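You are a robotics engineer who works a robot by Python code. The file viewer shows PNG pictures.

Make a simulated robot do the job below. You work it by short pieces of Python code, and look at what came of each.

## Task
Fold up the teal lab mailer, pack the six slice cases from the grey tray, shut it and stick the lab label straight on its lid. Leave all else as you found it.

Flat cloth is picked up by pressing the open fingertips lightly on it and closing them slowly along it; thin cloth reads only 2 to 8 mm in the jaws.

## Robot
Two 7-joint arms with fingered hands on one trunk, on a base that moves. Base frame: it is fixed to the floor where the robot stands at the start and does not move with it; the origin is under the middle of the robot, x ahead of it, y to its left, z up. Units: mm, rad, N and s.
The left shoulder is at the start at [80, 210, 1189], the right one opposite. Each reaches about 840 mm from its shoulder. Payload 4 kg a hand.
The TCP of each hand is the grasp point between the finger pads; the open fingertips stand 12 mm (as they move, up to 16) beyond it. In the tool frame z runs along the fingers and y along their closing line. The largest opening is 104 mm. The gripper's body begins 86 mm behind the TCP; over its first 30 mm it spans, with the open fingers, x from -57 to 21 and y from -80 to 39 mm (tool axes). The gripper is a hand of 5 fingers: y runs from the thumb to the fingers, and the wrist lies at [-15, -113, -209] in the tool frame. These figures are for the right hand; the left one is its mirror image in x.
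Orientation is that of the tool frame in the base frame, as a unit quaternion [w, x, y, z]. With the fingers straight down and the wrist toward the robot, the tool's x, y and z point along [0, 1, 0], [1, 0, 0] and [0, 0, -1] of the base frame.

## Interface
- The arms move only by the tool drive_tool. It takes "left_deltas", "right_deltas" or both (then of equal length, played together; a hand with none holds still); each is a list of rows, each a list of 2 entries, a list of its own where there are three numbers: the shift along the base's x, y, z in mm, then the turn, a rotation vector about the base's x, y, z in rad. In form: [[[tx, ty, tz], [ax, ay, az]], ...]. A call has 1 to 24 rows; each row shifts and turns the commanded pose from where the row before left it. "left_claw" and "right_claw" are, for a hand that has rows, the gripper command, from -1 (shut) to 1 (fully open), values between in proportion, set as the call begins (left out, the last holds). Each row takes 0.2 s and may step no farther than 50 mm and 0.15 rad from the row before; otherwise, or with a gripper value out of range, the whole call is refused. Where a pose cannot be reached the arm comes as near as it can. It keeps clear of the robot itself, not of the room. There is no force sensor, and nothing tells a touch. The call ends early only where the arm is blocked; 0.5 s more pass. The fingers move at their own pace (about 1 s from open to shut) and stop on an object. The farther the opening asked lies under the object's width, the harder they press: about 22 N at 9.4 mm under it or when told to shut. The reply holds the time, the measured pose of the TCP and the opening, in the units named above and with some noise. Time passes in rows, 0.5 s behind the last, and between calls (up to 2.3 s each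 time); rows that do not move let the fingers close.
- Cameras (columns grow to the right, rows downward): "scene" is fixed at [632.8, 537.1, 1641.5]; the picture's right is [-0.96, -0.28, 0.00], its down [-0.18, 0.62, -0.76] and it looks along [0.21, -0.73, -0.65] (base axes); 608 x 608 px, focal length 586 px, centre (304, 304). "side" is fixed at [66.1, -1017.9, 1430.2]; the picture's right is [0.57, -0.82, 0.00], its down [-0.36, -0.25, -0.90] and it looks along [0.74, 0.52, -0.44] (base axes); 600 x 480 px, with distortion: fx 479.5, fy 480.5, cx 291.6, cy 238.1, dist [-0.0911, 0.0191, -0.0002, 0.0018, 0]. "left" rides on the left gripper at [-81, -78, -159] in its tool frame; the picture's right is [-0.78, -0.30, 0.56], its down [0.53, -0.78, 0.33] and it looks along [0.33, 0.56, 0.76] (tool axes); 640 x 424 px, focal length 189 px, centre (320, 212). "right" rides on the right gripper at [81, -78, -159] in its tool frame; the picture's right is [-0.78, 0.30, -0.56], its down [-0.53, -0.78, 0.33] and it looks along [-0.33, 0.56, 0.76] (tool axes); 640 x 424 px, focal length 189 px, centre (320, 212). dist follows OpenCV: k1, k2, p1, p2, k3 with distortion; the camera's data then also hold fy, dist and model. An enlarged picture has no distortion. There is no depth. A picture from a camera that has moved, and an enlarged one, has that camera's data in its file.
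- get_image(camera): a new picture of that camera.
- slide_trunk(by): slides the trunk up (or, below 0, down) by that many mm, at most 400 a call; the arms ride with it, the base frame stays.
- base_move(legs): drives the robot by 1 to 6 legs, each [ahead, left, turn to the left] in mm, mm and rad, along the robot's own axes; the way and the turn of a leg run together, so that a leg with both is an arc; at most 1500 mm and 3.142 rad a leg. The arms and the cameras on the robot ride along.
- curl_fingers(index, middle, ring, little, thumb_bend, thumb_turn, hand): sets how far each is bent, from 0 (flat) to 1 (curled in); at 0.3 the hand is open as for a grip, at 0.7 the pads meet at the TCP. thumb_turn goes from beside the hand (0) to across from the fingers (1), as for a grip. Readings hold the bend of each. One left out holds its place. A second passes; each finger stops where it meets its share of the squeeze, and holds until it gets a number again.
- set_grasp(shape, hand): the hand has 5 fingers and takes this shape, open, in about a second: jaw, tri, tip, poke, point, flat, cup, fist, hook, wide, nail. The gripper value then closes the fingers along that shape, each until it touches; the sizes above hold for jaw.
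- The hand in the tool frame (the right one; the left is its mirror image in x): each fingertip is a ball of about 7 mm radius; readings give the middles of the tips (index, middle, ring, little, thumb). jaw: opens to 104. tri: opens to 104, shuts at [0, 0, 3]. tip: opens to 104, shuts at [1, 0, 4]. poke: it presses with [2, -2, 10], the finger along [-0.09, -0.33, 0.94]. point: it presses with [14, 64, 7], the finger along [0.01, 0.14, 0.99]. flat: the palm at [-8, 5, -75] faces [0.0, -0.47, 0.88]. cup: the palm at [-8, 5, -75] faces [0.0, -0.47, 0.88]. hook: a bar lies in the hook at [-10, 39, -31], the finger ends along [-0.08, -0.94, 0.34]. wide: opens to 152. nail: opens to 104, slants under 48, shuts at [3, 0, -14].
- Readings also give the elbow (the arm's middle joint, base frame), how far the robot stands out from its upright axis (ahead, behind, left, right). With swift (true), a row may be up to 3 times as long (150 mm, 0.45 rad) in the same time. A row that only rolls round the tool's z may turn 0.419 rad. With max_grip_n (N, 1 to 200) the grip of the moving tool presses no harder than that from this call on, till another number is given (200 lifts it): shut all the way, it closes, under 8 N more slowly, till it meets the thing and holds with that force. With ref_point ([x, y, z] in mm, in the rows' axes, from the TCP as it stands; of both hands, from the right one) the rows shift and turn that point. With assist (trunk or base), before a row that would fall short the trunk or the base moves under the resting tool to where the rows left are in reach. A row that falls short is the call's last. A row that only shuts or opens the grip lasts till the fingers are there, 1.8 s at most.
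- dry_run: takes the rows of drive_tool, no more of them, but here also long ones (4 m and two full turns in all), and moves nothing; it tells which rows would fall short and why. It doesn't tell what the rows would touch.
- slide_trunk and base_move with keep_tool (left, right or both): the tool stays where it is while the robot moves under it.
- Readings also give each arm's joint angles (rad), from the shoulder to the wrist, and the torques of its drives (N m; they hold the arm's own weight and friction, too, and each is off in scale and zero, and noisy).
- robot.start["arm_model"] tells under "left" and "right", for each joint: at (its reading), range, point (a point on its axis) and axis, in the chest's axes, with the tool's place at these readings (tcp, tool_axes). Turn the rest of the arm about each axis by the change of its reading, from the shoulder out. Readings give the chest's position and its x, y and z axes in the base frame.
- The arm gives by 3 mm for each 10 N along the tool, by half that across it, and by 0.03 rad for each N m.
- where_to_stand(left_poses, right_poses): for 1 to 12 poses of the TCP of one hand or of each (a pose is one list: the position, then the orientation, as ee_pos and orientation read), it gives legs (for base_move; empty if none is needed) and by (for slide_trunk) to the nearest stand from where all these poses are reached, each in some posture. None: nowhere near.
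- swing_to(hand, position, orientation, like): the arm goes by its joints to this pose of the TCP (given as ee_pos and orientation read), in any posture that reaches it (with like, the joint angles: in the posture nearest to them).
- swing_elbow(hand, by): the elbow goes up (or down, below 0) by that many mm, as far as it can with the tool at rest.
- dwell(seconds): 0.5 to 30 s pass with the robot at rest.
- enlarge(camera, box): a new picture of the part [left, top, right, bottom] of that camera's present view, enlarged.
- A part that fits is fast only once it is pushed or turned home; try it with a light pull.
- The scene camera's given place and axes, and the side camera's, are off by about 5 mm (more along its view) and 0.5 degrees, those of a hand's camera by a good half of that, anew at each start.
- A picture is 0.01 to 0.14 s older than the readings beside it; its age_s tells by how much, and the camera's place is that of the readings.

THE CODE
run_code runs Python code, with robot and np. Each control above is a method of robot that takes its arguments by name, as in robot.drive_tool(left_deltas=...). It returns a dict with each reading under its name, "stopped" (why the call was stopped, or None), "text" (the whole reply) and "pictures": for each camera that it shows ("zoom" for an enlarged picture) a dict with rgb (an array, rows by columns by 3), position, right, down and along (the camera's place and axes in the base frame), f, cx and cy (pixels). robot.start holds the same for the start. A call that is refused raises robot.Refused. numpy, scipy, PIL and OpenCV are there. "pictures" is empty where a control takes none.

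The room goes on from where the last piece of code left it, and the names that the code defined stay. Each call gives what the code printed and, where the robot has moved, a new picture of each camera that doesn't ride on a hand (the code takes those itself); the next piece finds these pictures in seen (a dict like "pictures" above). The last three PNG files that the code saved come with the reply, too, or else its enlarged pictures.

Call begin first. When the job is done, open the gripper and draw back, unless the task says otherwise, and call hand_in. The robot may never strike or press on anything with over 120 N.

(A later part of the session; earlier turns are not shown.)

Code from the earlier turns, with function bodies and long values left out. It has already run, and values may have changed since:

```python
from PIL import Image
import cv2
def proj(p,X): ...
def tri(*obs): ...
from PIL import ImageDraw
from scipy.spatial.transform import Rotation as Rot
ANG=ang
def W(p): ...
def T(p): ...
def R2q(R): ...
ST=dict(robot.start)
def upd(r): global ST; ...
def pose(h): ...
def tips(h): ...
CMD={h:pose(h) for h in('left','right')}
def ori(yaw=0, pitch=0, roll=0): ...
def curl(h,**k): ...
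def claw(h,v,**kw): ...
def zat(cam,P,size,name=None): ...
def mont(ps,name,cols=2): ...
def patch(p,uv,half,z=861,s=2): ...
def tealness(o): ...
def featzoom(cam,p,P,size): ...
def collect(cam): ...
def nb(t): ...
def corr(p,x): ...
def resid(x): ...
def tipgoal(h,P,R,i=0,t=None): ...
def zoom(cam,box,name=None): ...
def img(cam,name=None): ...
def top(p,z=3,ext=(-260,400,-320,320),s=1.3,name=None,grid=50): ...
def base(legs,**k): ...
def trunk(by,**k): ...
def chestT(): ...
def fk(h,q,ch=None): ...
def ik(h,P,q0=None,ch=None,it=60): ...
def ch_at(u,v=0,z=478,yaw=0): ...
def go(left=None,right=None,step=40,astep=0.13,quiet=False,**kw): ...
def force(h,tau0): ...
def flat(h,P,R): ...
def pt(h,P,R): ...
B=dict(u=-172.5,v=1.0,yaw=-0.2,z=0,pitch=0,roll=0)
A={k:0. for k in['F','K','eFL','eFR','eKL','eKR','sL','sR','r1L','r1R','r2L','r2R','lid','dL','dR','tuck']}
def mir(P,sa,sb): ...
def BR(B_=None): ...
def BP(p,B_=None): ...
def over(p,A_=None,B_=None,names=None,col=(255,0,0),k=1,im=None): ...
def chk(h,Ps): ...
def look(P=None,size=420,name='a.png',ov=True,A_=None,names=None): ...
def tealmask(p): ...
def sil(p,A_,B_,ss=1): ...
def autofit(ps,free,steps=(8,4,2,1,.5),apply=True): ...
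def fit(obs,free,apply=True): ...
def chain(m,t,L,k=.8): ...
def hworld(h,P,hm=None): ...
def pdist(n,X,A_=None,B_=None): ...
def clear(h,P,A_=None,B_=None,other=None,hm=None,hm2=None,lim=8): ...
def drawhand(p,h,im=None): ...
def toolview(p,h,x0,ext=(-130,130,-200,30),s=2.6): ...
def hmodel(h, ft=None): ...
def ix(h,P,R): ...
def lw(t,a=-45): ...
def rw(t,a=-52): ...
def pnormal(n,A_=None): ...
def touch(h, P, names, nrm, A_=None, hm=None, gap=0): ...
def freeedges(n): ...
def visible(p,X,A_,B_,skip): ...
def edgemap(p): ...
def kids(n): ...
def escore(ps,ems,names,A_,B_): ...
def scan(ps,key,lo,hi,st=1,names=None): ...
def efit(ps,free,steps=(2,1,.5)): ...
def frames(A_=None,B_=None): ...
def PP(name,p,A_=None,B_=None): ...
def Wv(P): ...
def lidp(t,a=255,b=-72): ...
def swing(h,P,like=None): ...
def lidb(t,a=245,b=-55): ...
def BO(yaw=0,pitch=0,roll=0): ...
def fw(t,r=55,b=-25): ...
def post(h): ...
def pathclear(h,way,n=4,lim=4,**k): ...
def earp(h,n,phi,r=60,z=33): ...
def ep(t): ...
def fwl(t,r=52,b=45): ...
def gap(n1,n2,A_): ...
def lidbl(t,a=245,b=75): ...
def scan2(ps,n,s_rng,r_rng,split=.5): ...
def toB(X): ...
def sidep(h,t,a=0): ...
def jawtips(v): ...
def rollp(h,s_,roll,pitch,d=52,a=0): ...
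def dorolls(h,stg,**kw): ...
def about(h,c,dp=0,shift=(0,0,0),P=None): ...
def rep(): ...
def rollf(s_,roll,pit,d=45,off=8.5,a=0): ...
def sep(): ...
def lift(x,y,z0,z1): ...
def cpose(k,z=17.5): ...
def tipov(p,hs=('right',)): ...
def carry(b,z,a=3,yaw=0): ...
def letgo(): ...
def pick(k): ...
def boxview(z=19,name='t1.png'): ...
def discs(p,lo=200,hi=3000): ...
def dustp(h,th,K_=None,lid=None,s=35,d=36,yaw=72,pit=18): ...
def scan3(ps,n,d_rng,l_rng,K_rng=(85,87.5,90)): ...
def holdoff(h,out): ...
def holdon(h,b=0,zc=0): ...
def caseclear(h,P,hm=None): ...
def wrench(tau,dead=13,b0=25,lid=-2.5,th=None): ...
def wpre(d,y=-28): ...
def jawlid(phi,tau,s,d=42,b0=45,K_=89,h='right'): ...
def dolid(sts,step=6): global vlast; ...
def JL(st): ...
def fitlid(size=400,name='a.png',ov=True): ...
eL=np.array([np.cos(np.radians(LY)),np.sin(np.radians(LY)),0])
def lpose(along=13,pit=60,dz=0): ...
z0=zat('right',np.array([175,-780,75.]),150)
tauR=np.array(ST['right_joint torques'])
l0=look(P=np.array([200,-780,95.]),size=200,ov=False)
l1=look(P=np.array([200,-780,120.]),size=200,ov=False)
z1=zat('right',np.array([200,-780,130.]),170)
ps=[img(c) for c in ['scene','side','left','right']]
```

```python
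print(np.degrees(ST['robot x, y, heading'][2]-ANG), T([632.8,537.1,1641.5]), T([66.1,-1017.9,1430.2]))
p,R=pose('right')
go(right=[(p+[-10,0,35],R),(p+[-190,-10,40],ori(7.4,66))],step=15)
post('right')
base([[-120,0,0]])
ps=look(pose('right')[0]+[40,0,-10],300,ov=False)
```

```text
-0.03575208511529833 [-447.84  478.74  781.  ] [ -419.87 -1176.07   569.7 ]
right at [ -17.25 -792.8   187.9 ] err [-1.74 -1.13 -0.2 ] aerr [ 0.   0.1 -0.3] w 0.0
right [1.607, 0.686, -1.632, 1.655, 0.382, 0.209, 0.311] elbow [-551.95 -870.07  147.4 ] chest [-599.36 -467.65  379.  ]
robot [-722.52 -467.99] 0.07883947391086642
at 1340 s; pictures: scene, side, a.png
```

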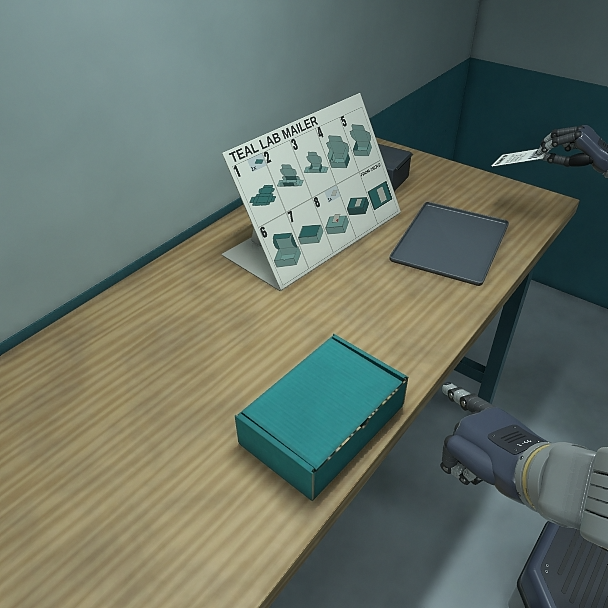

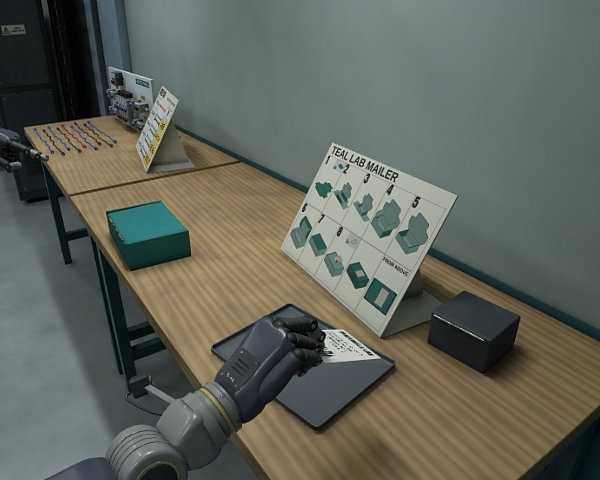

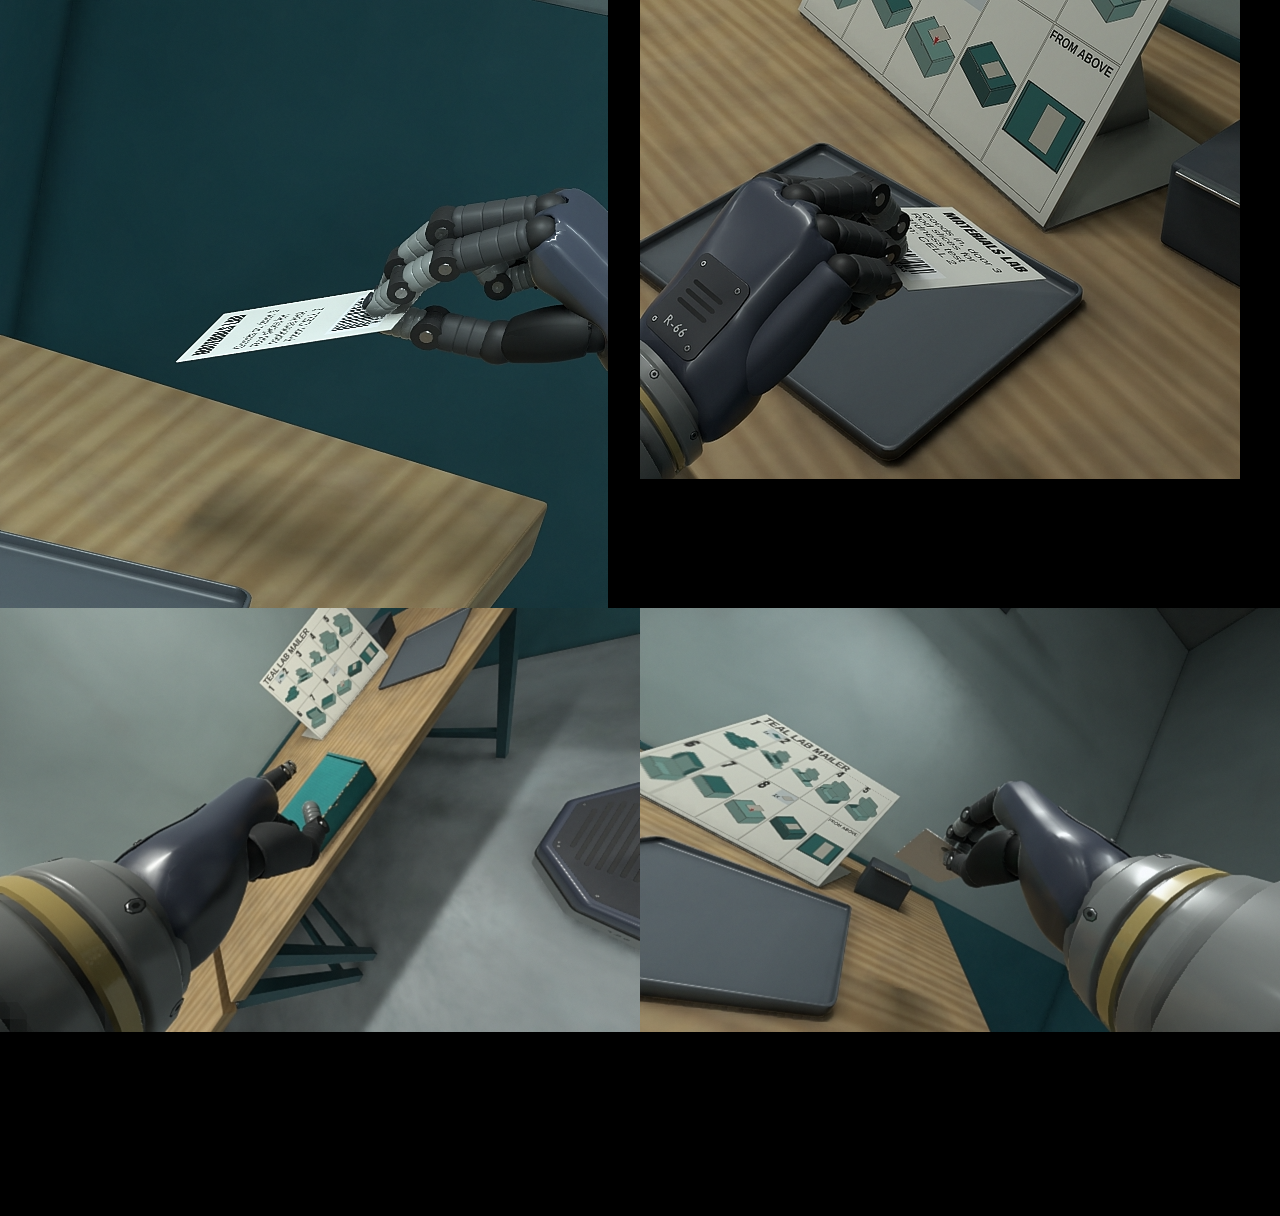

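```python
PR=(BP([-35,-19.5,112]),BO(0,68))
PR2=(BP([-100,-19.5,115]),BO(0,68))
def shw(h,q,ch):
    p,Rm,pts,ax=fk(h,q,ch);return np.linalg.norm(pts[5]-pts[1]).round(), pts[3].round()
for (u,v,z) in [(-722,-20,379),(-722,60,379),(-722,120,379),(-680,60,379),(-680,60,440),(-722,60,440),(-680,0,440)]:
    ch=ch_at(u,v,z);print(u,v,z)
    for P in (PR,PR2):
        q,e,a=ik('right',P,None,ch);print('  R',round(e),round(a),q.round(2),shw('right',q,ch))
    for yaw,pit in [(-60,-18),(-80,-18),(-45,-18)]:
        P=ix('left',BP([42,-19.5,80]),BO(yaw,pit))
        q,e,a=ik('left',P,None,ch);print('  L',yaw,round(e),round(a),q.round(2),shw('left',q,ch))
        q,e,a=ik('left',P,[0.5,0.8,0,1.5,0,-1.8,0],ch);print('  L0',yaw,round(e),round(a),q.round(2),shw('left',q,ch))
```

```text
-722 -20 379
  R 0 0 [ 1.49 -0.5  -1.61  1.37  0.07  0.5  -0.59] (np.float64(440.0), array([-676.,  -89.,  116.]))
  R 0 0 [ 1.74  0.   -2.52  1.53  1.2   0.89 -1.3 ] (np.float64(404.0), array([-659., -244.,   79.]))
  L -60 0 0 [ 0.16  1.32 -1.2   0.7  -1.81  1.34  2.5 ] (np.float64(549.0), array([-363.,  255.,  299.]))
  L0 -60 0 0 [-0.06  1.12 -0.31  0.7   0.53 -1.58 -0.81] (np.float64(549.0), array([-383.,  180.,  233.]))
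  L -80 0 0 [-0.1   1.45 -1.16  0.09 -1.66  1.4   1.83] (np.float64(598.0), array([-348.,  178.,  336.]))
  L0 -80 0 0 [-0.13  1.43 -0.32  0.09  0.64 -1.43 -1.33] (np.float64(598.0), array([-353.,  158.,  318.]))
  L -45 0 0 [ 0.2   1.21 -1.08  0.93 -2.07  1.4   2.89] (np.float64(518.0), array([-377.,  263.,  265.]))
  L0 -45 0 0 [-0.08  1.   -0.29  0.93  0.42 -1.62 -0.49] (np.float64(518.0), array([-403.,  177.,  203.]))
-722 60 379
  R 0 0 [ 1.37 -0.18 -1.59  1.5   0.55  0.44 -0.76] (np.float64(411.0), array([-675., -102.,   84.]))
  R 0 0 [ 1.81  0.22 -2.5   1.67  1.27  0.82 -1.21] (np.float64(372.0), array([-676., -227.,   90.]))
  L -60 0 0 [-0.06  1.36 -1.19  0.53 -1.82  1.3   2.56] (np.float64(568.0), array([-353.,  271.,  310.]))
  L0 -60 0 0 [-0.23  1.21 -0.32  0.53  0.52 -1.47 -0.72] (np.float64(568.0), array([-377.,  215.,  256.]))
  L -80 7 2 [-0.25  1.46 -1.16  0.05 -1.68  1.32  1.93] (np.float64(599.0), array([-353.,  214.,  339.]))
  L0 -80 7 2 [-0.27  1.44 -0.33  0.05  0.64 -1.34 -1.22] (np.float64(599.0), array([-359.,  198.,  323.]))
  L -45 0 0 [-0.08  1.17 -0.78  0.77 -2.34  1.43  2.9 ] (np.float64(540.0), array([-374.,  262.,  251.]))
  L0 -45 0 0 [-0.24  1.09 -0.31  0.78  0.41 -1.53 -0.37] (np.float64(540.0), array([-394.,  216.,  223.]))
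-722 120 379
  R 0 0 [ 1.83  0.08 -2.11  1.56  0.88  0.46 -0.85] (np.float64(399.0), array([-670., -120.,   81.]))
  R 0 0 [ 1.83  0.38 -2.44  1.73  1.29  0.77 -1.09] (np.float64(357.0), array([-690., -208.,  106.]))
  L -60 0 0 [-0.29  1.4  -1.04  0.27 -1.93  1.27  2.52] (np.float64(589.0), array([-359.,  264.,  318.]))
  L0 -60 0 0 [-0.36  1.34 -0.32  0.28  0.52 -1.34 -0.68] (np.float64(589.0), array([-374.,  234.,  292.]))
  L -80 15 5 [-0.34  1.46 -1.15  0.05 -1.69  1.24  2.02] (np.float64(599.0), array([-359.,  247.,  338.]))
  L0 -80 15 5 [-0.36  1.44 -0.32  0.05  0.62 -1.26 -1.14] (np.float64(599.0), array([-367.,  232.,  323.]))
  L -45 0 0 [-0.29  1.22 -0.59  0.58 -2.51  1.39  2.9 ] (np.float64(564.0), array([-378.,  261.,  261.]))
  L0 -45 0 0 [-0.36  1.19 -0.32  0.58  0.4  -1.43 -0.31] (np.float64(564.0), array([-389.,  240.,  250.]))
-680 60 379
  R 0 0 [ 1.79  0.16 -2.39  1.62  1.2   0.73 -1.16] (np.float64(386.0), array([-629., -206.,   85.]))
  R 0 0 [ 1.57  0.39 -2.53  1.76  1.43  1.09 -1.27] (np.float64(351.0), array([-615., -280.,  109.]))
  L -60 0 0 [ 0.07  1.29 -1.22  0.86 -1.88  1.34  2.74] (np.float64(529.0), array([-319.,  310.,  290.]))
  L0 -60 0 0 [-0.19  1.05 -0.34  0.86  0.51 -1.6  -0.62] (np.float64(529.0), array([-356.,  229.,  213.]))
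  L -80 0 0 [-0.08  1.37 -1.2   0.47 -1.72  1.37  2.17] (np.float64(574.0), array([-310.,  267.,  314.]))
  L0 -80 0 0 [-0.21  1.24 -0.37  0.47  0.64 -1.53 -1.07] (np.float64(574.0), array([-330.,  219.,  266.]))
  L -45 0 0 [-0.08  1.01 -0.64  1.04 -2.51  1.57  2.96] (np.float64(502.0), array([-357.,  262.,  208.]))
  L0 -45 0 0 [-0.22  0.95 -0.33  1.04  0.39 -1.63 -0.3 ] (np.float64(502.0), array([-373.,  226.,  191.]))
-680 60 440
  R 0 0 [ 1.8   0.13 -2.4   1.4   0.99  0.82 -0.9 ] (np.float64(434.0), array([-628., -198.,  145.]))
  R 0 0 [ 1.53  0.37 -2.53  1.54  1.34  1.17 -1.08] (np.float64(403.0), array([-609., -273.,  166.]))
  L -60 0 0 [ 0.04  1.18 -1.21  0.79 -1.95  1.23  2.68] (np.float64(539.0), array([-329.,  301.,  321.]))
  L0 -60 0 0 [-0.19  0.97 -0.36  0.79  0.5  -1.46 -0.66] (np.float64(539.0), array([-369.,  232.,  256.]))
  L -80 0 0 [-0.13  1.29 -1.17  0.35 -1.74  1.27  2.07] (np.float64(584.0), array([-317.,  251.,  350.]))
  L0 -80 0 0 [-0.23  1.2  -0.37  0.35  0.65 -1.38 -1.14] (np.float64(584.0), array([-336.,  215.,  314.]))
  L -45 0 0 [-0.05  0.95 -0.75  0.97 -2.48  1.41  2.95] (np.float64(512.0), array([-367.,  272.,  255.]))
  L0 -45 0 0 [-0.22  0.87 -0.36  0.97  0.38 -1.49 -0.33] (np.float64(512.0), array([-389.,  231.,  233.]))
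-722 60 440
  R 0 0 [ 1.81 -0.06 -2.15  1.28  0.64  0.66 -0.7 ] (np.float64(457.0), array([-659., -138.,  140.]))
  R 0 0 [ 1.82  0.19 -2.52  1.46  1.1   0.91 -0.97] (np.float64(421.0), array([-674., -218.,  149.]))
  L -60 0 0 [-0.11  1.27 -1.16  0.43 -1.86  1.19  2.48] (np.float64(578.0), array([-361.,  258.,  344.]))
  L0 -60 0 0 [-0.24  1.15 -0.33  0.43  0.53 -1.32 -0.77] (np.float64(577.0), array([-385.,  214.,  302.]))
  L -80 11 4 [-0.25  1.36 -1.14  0.05 -1.7   1.2   1.9 ] (np.float64(599.0), array([-358.,  215.,  369.]))
  L0 -80 11 3 [-0.27  1.34 -0.32  0.05  0.64 -1.22 -1.26] (np.float64(599.0), array([-366.,  200.,  355.]))
  L -45 0 0 [-0.09  1.11 -0.86  0.7  -2.31  1.28  2.88] (np.float64(551.0), array([-382.,  263.,  295.]))
  L0 -45 0 0 [-0.24  1.02 -0.33  0.7   0.41 -1.38 -0.4 ] (np.float64(551.0), array([-405.,  218.,  267.]))
-680 0 440
  R 0 0 [ 1.77 -0.02 -2.42  1.3   0.96  0.87 -0.98] (np.float64(453.0), array([-617., -215.,  140.]))
  R 0 0 [ 1.51  0.17 -2.5   1.44  1.25  1.15 -1.14] (np.float64(425.0), array([-610., -277.,  147.]))
  L -60 0 0 [ 0.21  1.15 -1.23  0.9  -1.94  1.27  2.62] (np.float64(523.0), array([-342.,  286.,  313.]))
  L0 -60 0 0 [-0.07  0.91 -0.35  0.9   0.51 -1.53 -0.75] (np.float64(523.0), array([-378.,  202.,  241.]))
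  L -80 0 0 [ 0.05  1.25 -1.2   0.52 -1.75  1.31  2.06] (np.float64(570.0), array([-322.,  244.,  340.]))
  L0 -80 0 0 [-0.1   1.11 -0.37  0.52  0.64 -1.48 -1.19] (np.float64(570.0), array([-343.,  192.,  291.]))
  L -45 0 0 [ 0.19  0.98 -0.99  1.08 -2.3   1.39  2.94] (np.float64(494.0), array([-368.,  273.,  264.]))
  L0 -45 0 0 [-0.09  0.8  -0.33  1.08  0.39 -1.55 -0.43] (np.float64(494.0), array([-401.,  198.,  218.]))
at 1340 s; pictures: none, as the robot has not moved
```

```python
trunk(50)
for h in CMD: CMD[h]=pose(h)
p,R=pose('left')
go(left=(p+[40,-130,0],ori(-50,-5)))
base([[20,428,0]])
post('left');post('right');print(pose('left')[0],pose('right')[0])
ps=look(BP([0,-100,100]),600,ov=False)
```

```text
chest z 1290.3
left at [-343.05  -55.36  271.5 ] err [ 0.04 -1.7   0.7 ] aerr [ 0.  -0.  -0.2] w 52.6
robot [-702.99  -37.63] -0.43682254170687496
left [1.525, 1.241, -0.981, 1.634, -1.463, 1.784, 2.351] elbow [-619.46  448.13  322.3 ] chest [-696.91  -39.8   428.4 ]
right [1.607, 0.686, -1.635, 1.653, 0.379, 0.216, 0.312] elbow [-649.04 -442.58  199.3 ] chest [-696.91  -39.8   428.4 ]
[-320.84  373.02  271.5 ] [-116.25 -365.07  237.2 ]
at 1345 s; pictures: scene, side, a.png
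```

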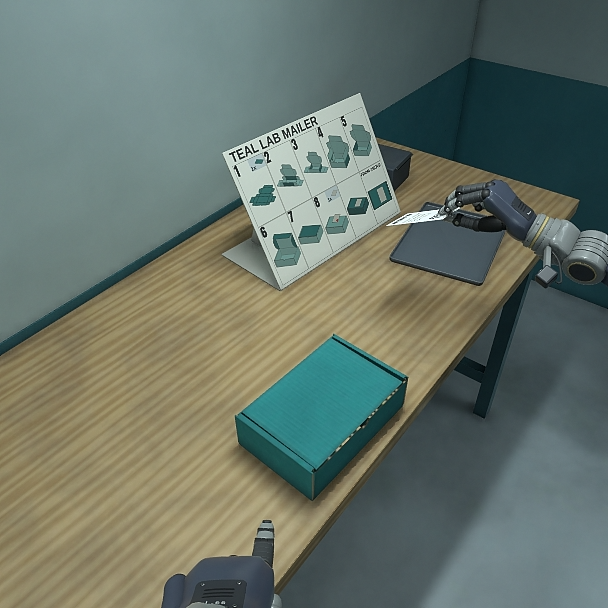

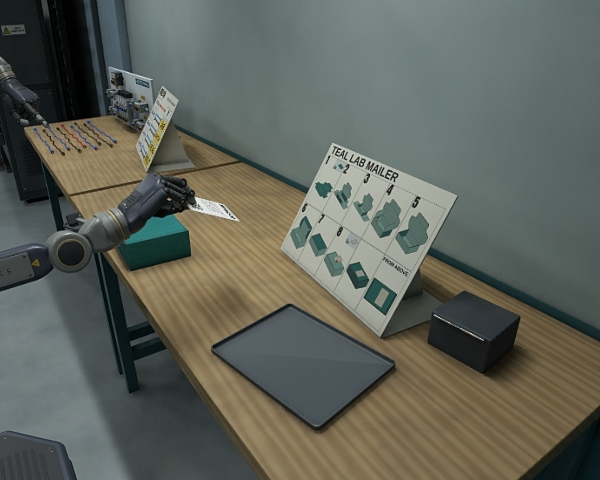

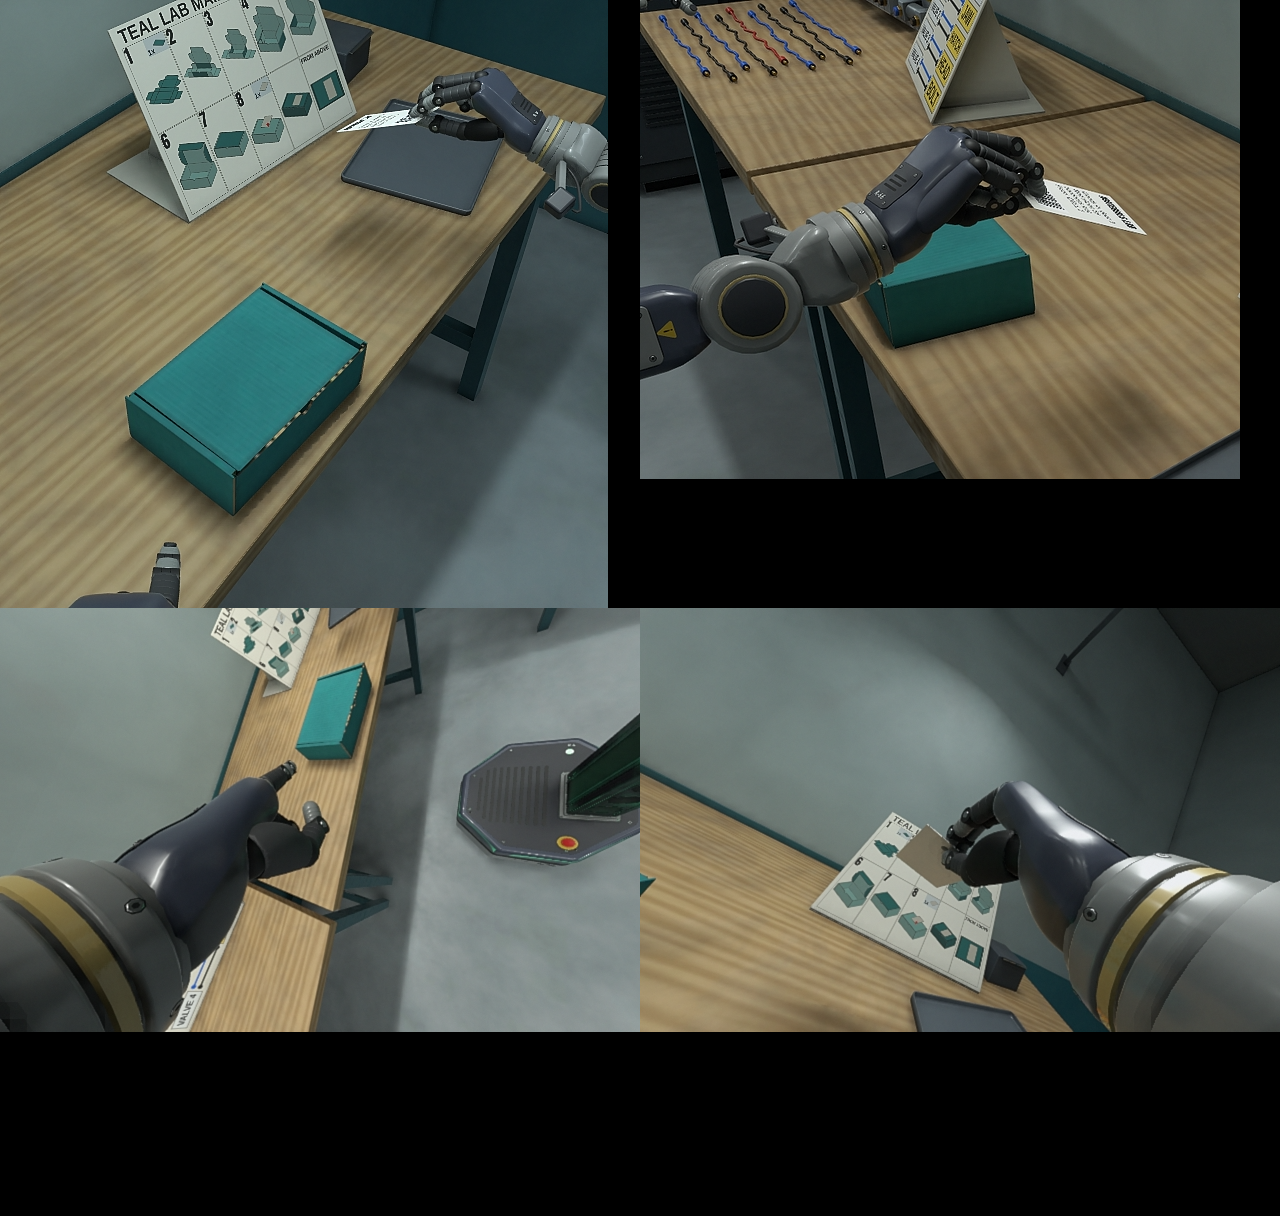

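```python
pS=zat('scene',BP([0,0,40]),300);pD=zat('side',BP([0,0,40]),250);pL=img('left')
B0=dict(B)
efit([pS],['u','v','yaw']);BS=dict(B);B.update(B0)
def btop(p,z=74,s=3.5,ea=(-110,110),eb=(-140,140),name=None,lab=True,B_=None):
    a=np.arange(ea[1],ea[0],-1/s);b=np.arange(eb[1],eb[0],-1/s);bb,aa=np.meshgrid(b,a)
    B_=B_ or B
    X=np.array([B_['u'],B_['v'],0])+BR(B_).apply(np.c_[aa.ravel(),bb.ravel(),np.full(aa.size,z)])
    uv=proj(p,Wv(X)).astype(np.float32)
    im=Image.fromarray(cv2.remap(p['rgb'],uv[:,0].reshape(aa.shape),uv[:,1].reshape(aa.shape),cv2.INTER_CUBIC))
    d=ImageDraw.Draw(im);f=lambda a_,b_:((eb[1]-b_)*s,(ea[1]-a_)*s)
    if lab:
        d.line([f(78,119.5),f(78,-119.5),f(-78,-119.5),f(-78,119.5),f(78,119.5)],fill=(255,0,0))
        d.line([f(57.2,18),f(57.2,-57),f(-57.2,-57),f(-57.2,18),f(57.2,18)],fill=(255,255,0))
    if name: im.save(name)
    return im
btop(pS,name='a.png',B_=BS);print(B0,BS)
pc=zat('scene',[135,-610,60],200,'b.png')
pc2=zat('side',[135,-590,70],200,'c.png')
```

```text
{'u': -109.0, 'v': -17.5, 'yaw': -3.6} 38
{'u': -108.5, 'v': -18.5, 'yaw': -3.5999999999999974, 'z': 0, 'pitch': 0, 'roll': 0} {'u': -109.0, 'v': -17.5, 'yaw': -3.5999999999999974, 'z': 0, 'pitch': 0, 'roll': 0}
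at 1345 s; pictures: a.png, b.png, c.png
```

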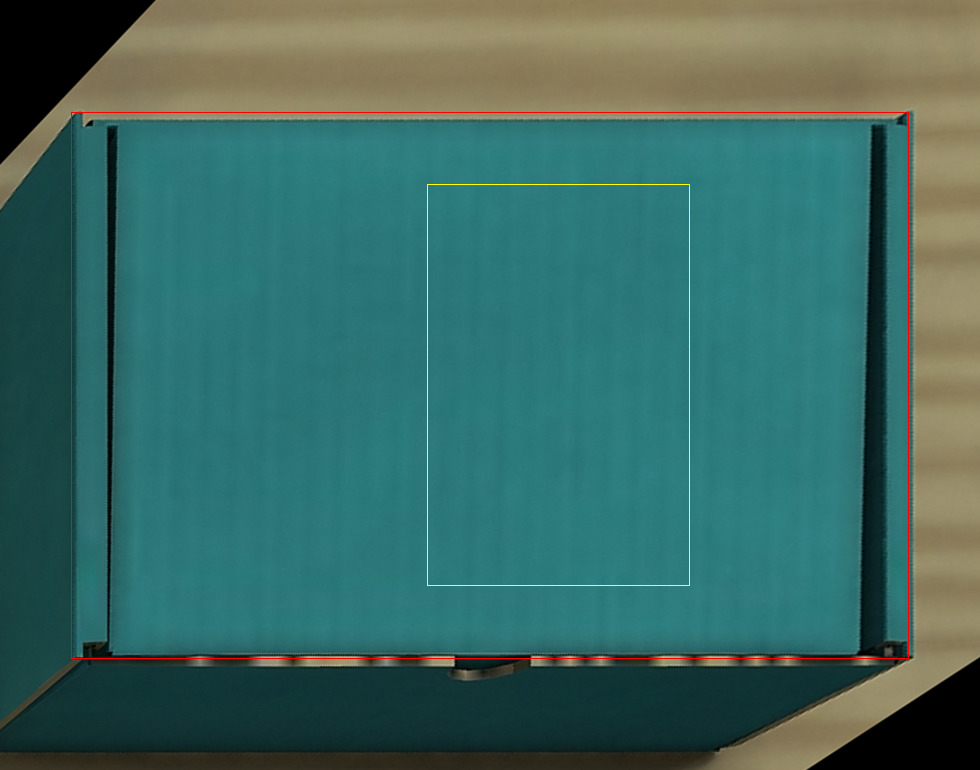

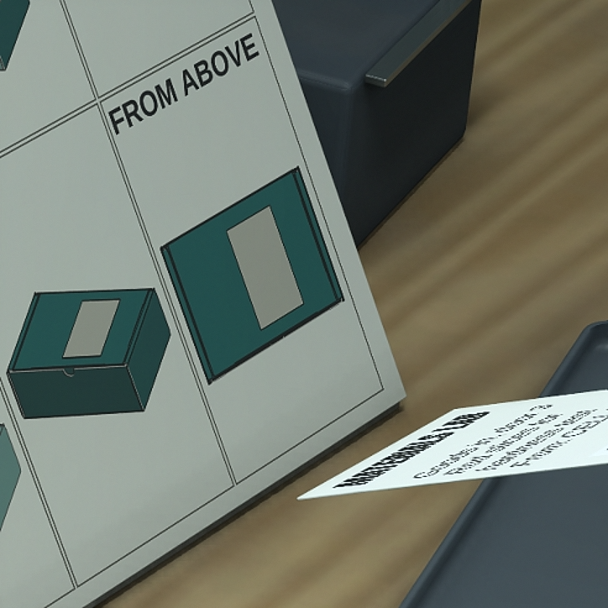

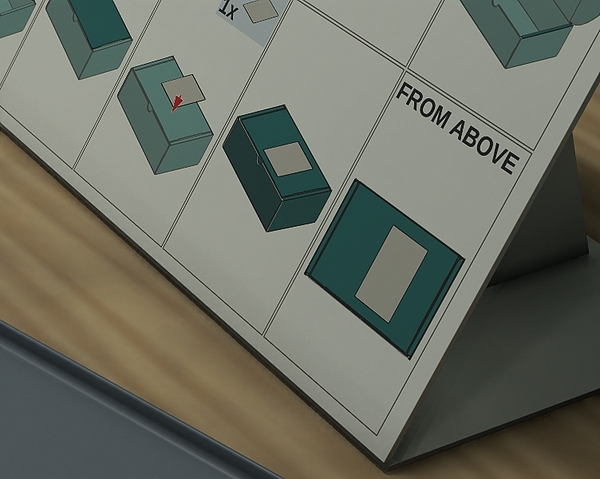

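```python
p,R=pose('right')
go(right=[(BP([-35,-120,215]),BO(0,68)),(BP([-35,-19.5,190]),BO(0,68)),(BP([-35,-19.5,150]),BO(0,68))],step=20)
post('right')
robot.dwell(seconds=1)
pS=zat('scene',BP([0,-19,110]),200);pD=zat('side',BP([0,-19,110]),170);pR=zat('right',BP([20,-19,120]),140)
Image.fromarray(pS['rgb']).resize((1216,1216),Image.LANCZOS).save('a.png');Image.fromarray(pD['rgb']).resize((1200,960),Image.LANCZOS).save('b.png');Image.fromarray(pR['rgb']).resize((1280,848),Image.LANCZOS).save('c.png')
print([p['rgb'].shape for p in (pS,pD,pR)])
```

```text
right at [-144.03  -36.41  151.1 ] err [ 0.63 -0.65  1.1 ] aerr [-0.   0.1 -0.1] w 0.0
right [1.536, -0.227, -2.068, 1.361, 0.834, 0.71, -1.087] elbow [-639.53 -192.69  132.5 ] chest [-698.95  -38.12  429.3 ]
[(608, 608, 3), (479, 600, 3), (424, 640, 3)]
at 1352 s; pictures: scene, side, a.png, b.png, c.png
```

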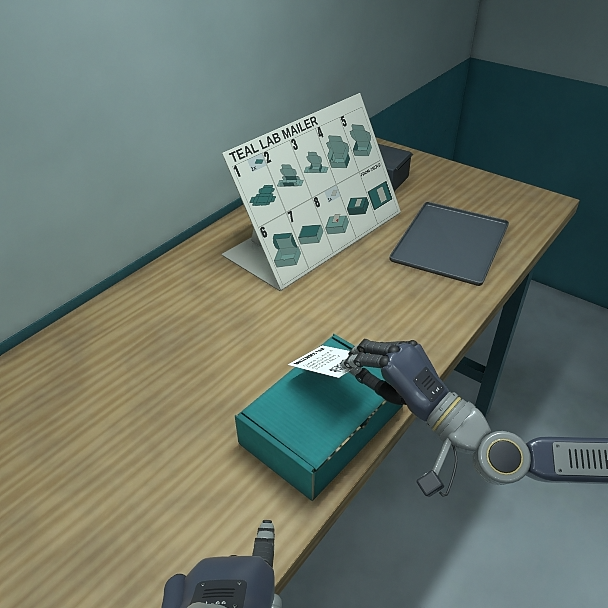

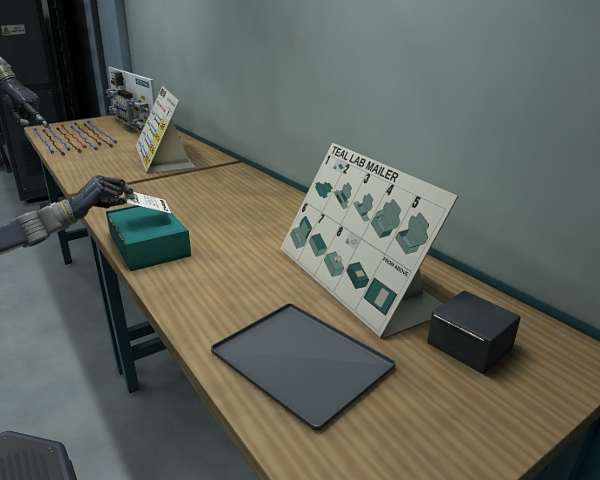

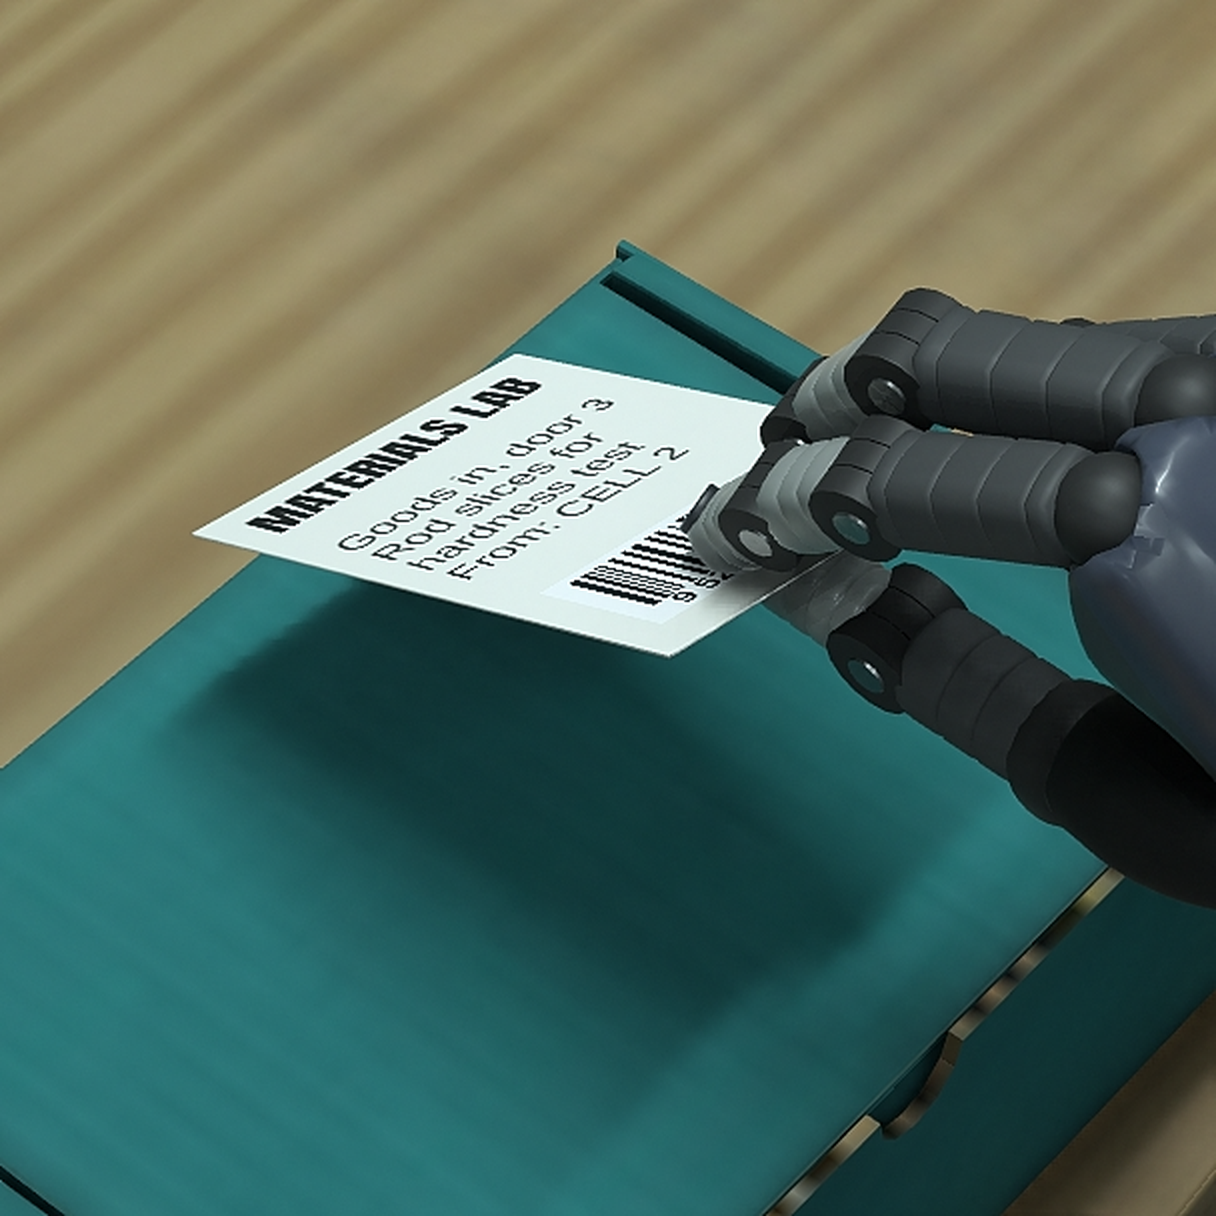

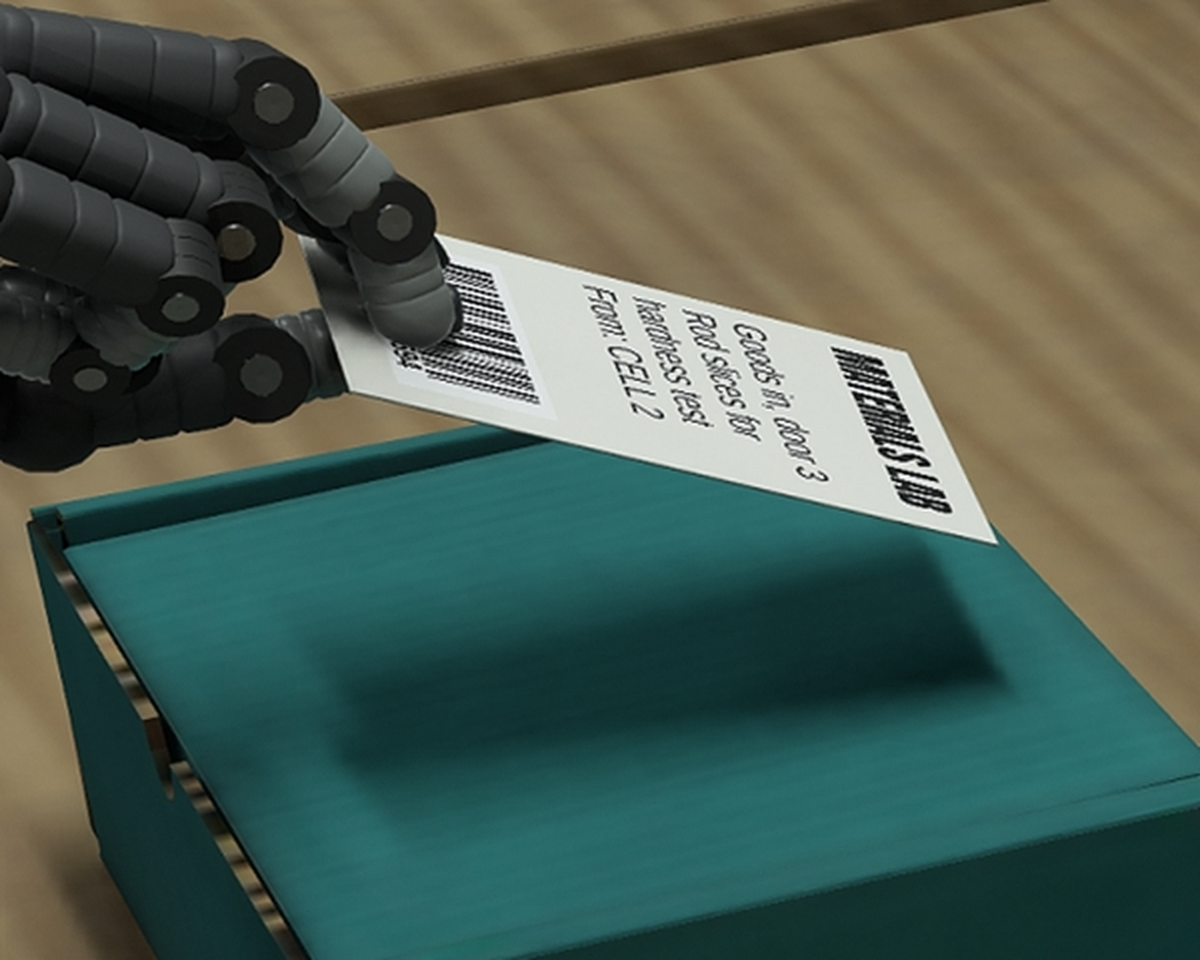

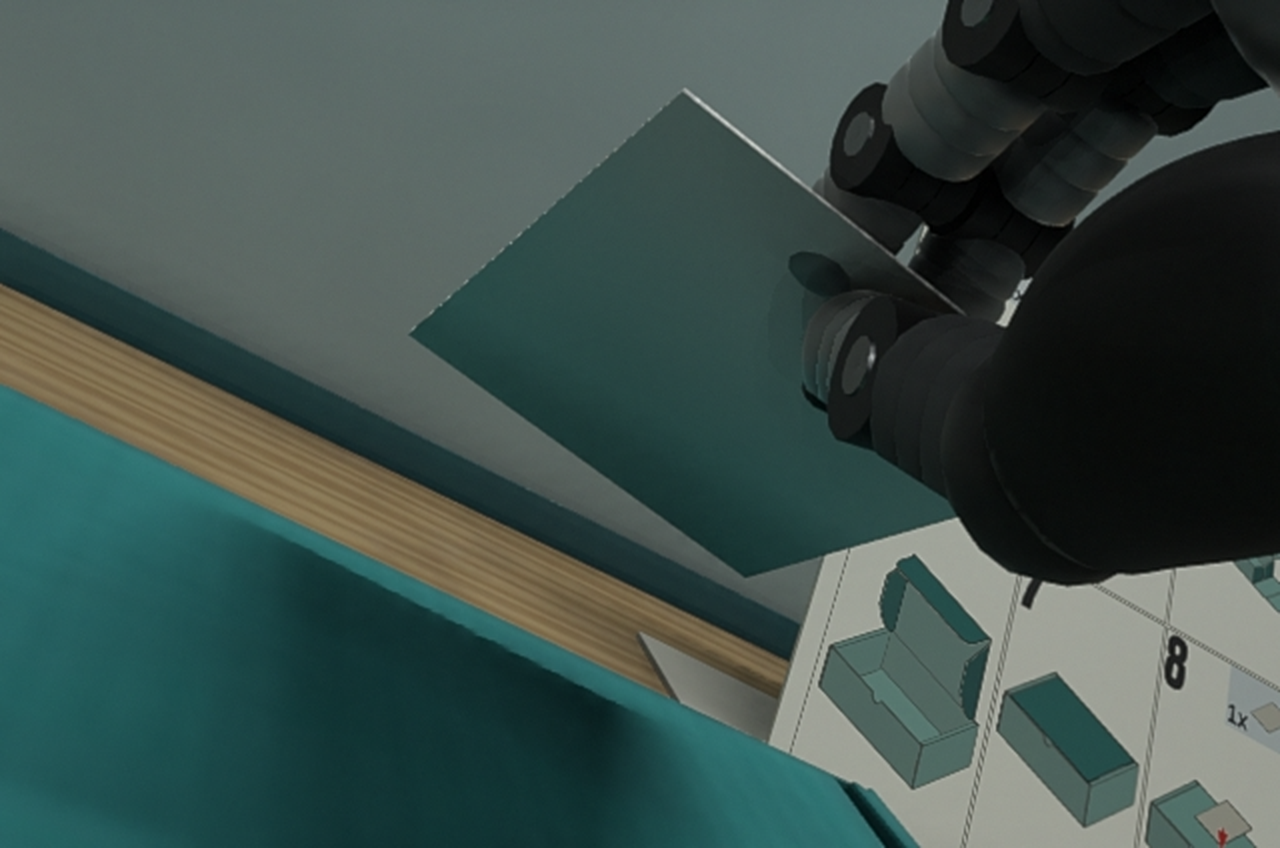

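```python
from scipy.optimize import least_squares
obs=[(pS,'RL',192,533),(pS,'RR',519,354),(pS,'FL',669,656),(pD,'RL',907,352),(pD,'RR',998,545),(pD,'FR',350,391),(pR,'FL',685,90),(pR,'RL',409,334),(pR,'RR',745,577)]
SG={'RL':(1,1),'RR':(1,-1),'FL':(-1,1),'FR':(-1,-1)}
def lcorn(x,n):
    Rl=Rot.from_euler('ZYX',x[3:6],degrees=True);return x[:3]+Rl.apply([SG[n][0]*x[6]/2,SG[n][1]*x[7]/2,0])
def lfit(obs,k=2):
    def res(x):
        r=[]
        for p,n,u,v in obs:
            X=W(BP(lcorn(x,n)));d=np.linalg.norm(X-p['position']);r+=list((proj(p,X)-[u/k,v/k])*d/p['f'])
        return np.r_[r,(x[6]-114.4)*.3,(x[7]-75)*.3]
    s=least_squares(res,[0,-19,130,0,22,0,114.4,75]);print(s.x.round(1),s.fun.round(1));return s.x
xl=lfit(obs)
for n in SG: print(n,lcorn(xl,n))
print(toB(pose('right')[0]))
for n in ['RL','RR','FL']:
    X,e=tri(*[(p,u/2,v/2) for p,m,u,v in obs if m==n]);print(n,toB(T(X)),e)
# thumb's lowest points
for nm,o in {'j2':[(pS,866/2,675/2),(pD,260/2,375/2),(pR,856/2,370/2)]}.items():
    X,e=tri(*o);print(nm,toB(T(X)),e)
S,N=hmodel('right');p,R=pose('right');X=p+R.apply(S[:,:3])
for x,r,n in zip(X,S[:,3],N):
    if n.startswith('th'): print(n,toB(x).round(),round(r),round(x[2]-r))
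```

```text
[  6.9 -21.5 131.7  -2.5  25.2   7.8 113.8  76. ] [ 0.5 -0.2 -0.  -0.1  0.5 -0.5  0.1  0.6  0.   0.4 -0.1  0.2 -0.7 -0.3 -0.3 -0.4 -0.1 -0.5 -0.2  0.3]
RL [ 62.21  13.77 112.17]
RR [ 54.5  -61.24 102.82]
FL [-40.66  18.31 160.6 ]
FR [-48.37 -56.71 151.25]
[-34.33 -20.11 151.1 ]
RL [ 62.29  13.88 112.3 ] [0.4, 0.5, 0.6]
RR [ 54.33 -61.24 102.8 ] [0.1, 0.4, 0.4]
FL [-40.66  18.24 160.4 ] [0.7, 0.7]
j2 [-55.37 -12.58 141.4 ] [0.7, 0.7, 1.1]
th1 [-126.  -14.  165.] 14 151
th1 [-117.  -15.  159.] 13 146
th1 [-108.  -15.  154.] 12 141
th1 [-99. -16. 149.] 12 137
th1 [-90. -16. 143.] 11 132
th2 [-90. -16. 143.] 10 134
th2 [-80. -17. 142.] 9 133
th2 [-69. -17. 141.] 9 132
th2 [-58. -18. 140.] 8 131
th3 [-58. -18. 140.] 8 132
th3 [-50. -18. 141.] 8 134
th3 [-42. -19. 143.] 8 136
thT [-35. -19. 145.] 8 137
at 1352 s; pictures: none, as the robot has not moved
```

```python
def setlab(x):
    global LH
    p,R=pose('right');Rl=BR(B)*Rot.from_euler('ZYX',x[3:6],degrees=True);re=BP((lcorn(x,'RL')+lcorn(x,'RR'))/2)
    LH=(R.inv().apply(re-p),R.inv()*Rl)
def labgoal(a,b,z,tilt,yaw=0,roll=0):
    Rl=BR(B)*Rot.from_euler('ZYX',[yaw,tilt,roll],degrees=True);R=Rl*LH[1].inv();return (BP([a,b,z])-R.apply(LH[0]),R)
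setlab(xl);print(LH[0],LH[1].as_matrix().round(2))
go(right=[labgoal(57,-19.5,105,20),labgoal(57,-19.5,86,20)],step=6,astep=.04)
post('right')
robot.dwell(seconds=1)
def shots(P=None):
    P=BP([0,-19,95]) if P is None else P
    pS=zat('scene',P,200);pD=zat('side',P,170);pR=zat('right',P+[10,0,0],150)
    for p,n in ((pS,'a'),(pD,'b'),(pR,'c')):
        im=Image.fromarray(p['rgb']);im.resize((im.width*2,im.height*2),Image.LANCZOS).save(n+'.png')
    return pS,pD,pR
pS,pD,pR=shots()
def labnow():
    p,R=pose('right');Rl=R*LH[1];re=p+R.apply(LH[0]);return {n:re+Rl.apply([(SG[n][0]-1)*57,SG[n][1]*38,0]) for n in SG}
for p in (pS,pD,pR): print({n:(proj(p,W(X))*2).round().tolist() for n,X in labnow().items()})
```

```text
[ -3.49  -5.48 102.29] [[-0.04  0.99 -0.15]
 [-0.05  0.15  0.99]
 [ 1.    0.05  0.05]]
right at [-148.76  -37.48  120.9 ] err [ 0.21 -1.53 -0.2 ] aerr [ 0.  -0.1 -0.2] w 0.0
right [1.545, -0.154, -2.049, 1.257, 0.536, 0.742, -0.841] elbow [-639.53 -211.11  129.3 ] chest [-699.    -38.24  428.8 ]
{'RL': [206.0, 600.0], 'RR': [502.0, 355.0], 'FL': [721.0, 775.0], 'FR': [1018.0, 499.0]}
{'RL': [891.0, 399.0], 'RR': [1018.0, 543.0], 'FL': [254.0, 312.0], 'FR': [356.0, 459.0]}
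{'RL': [418.0, 340.0], 'RR': [724.0, 559.0], 'FL': [671.0, 122.0], 'FR': [1089.0, 456.0]}
at 1355 s; pictures: scene, side, a.png, b.png, c.png
```

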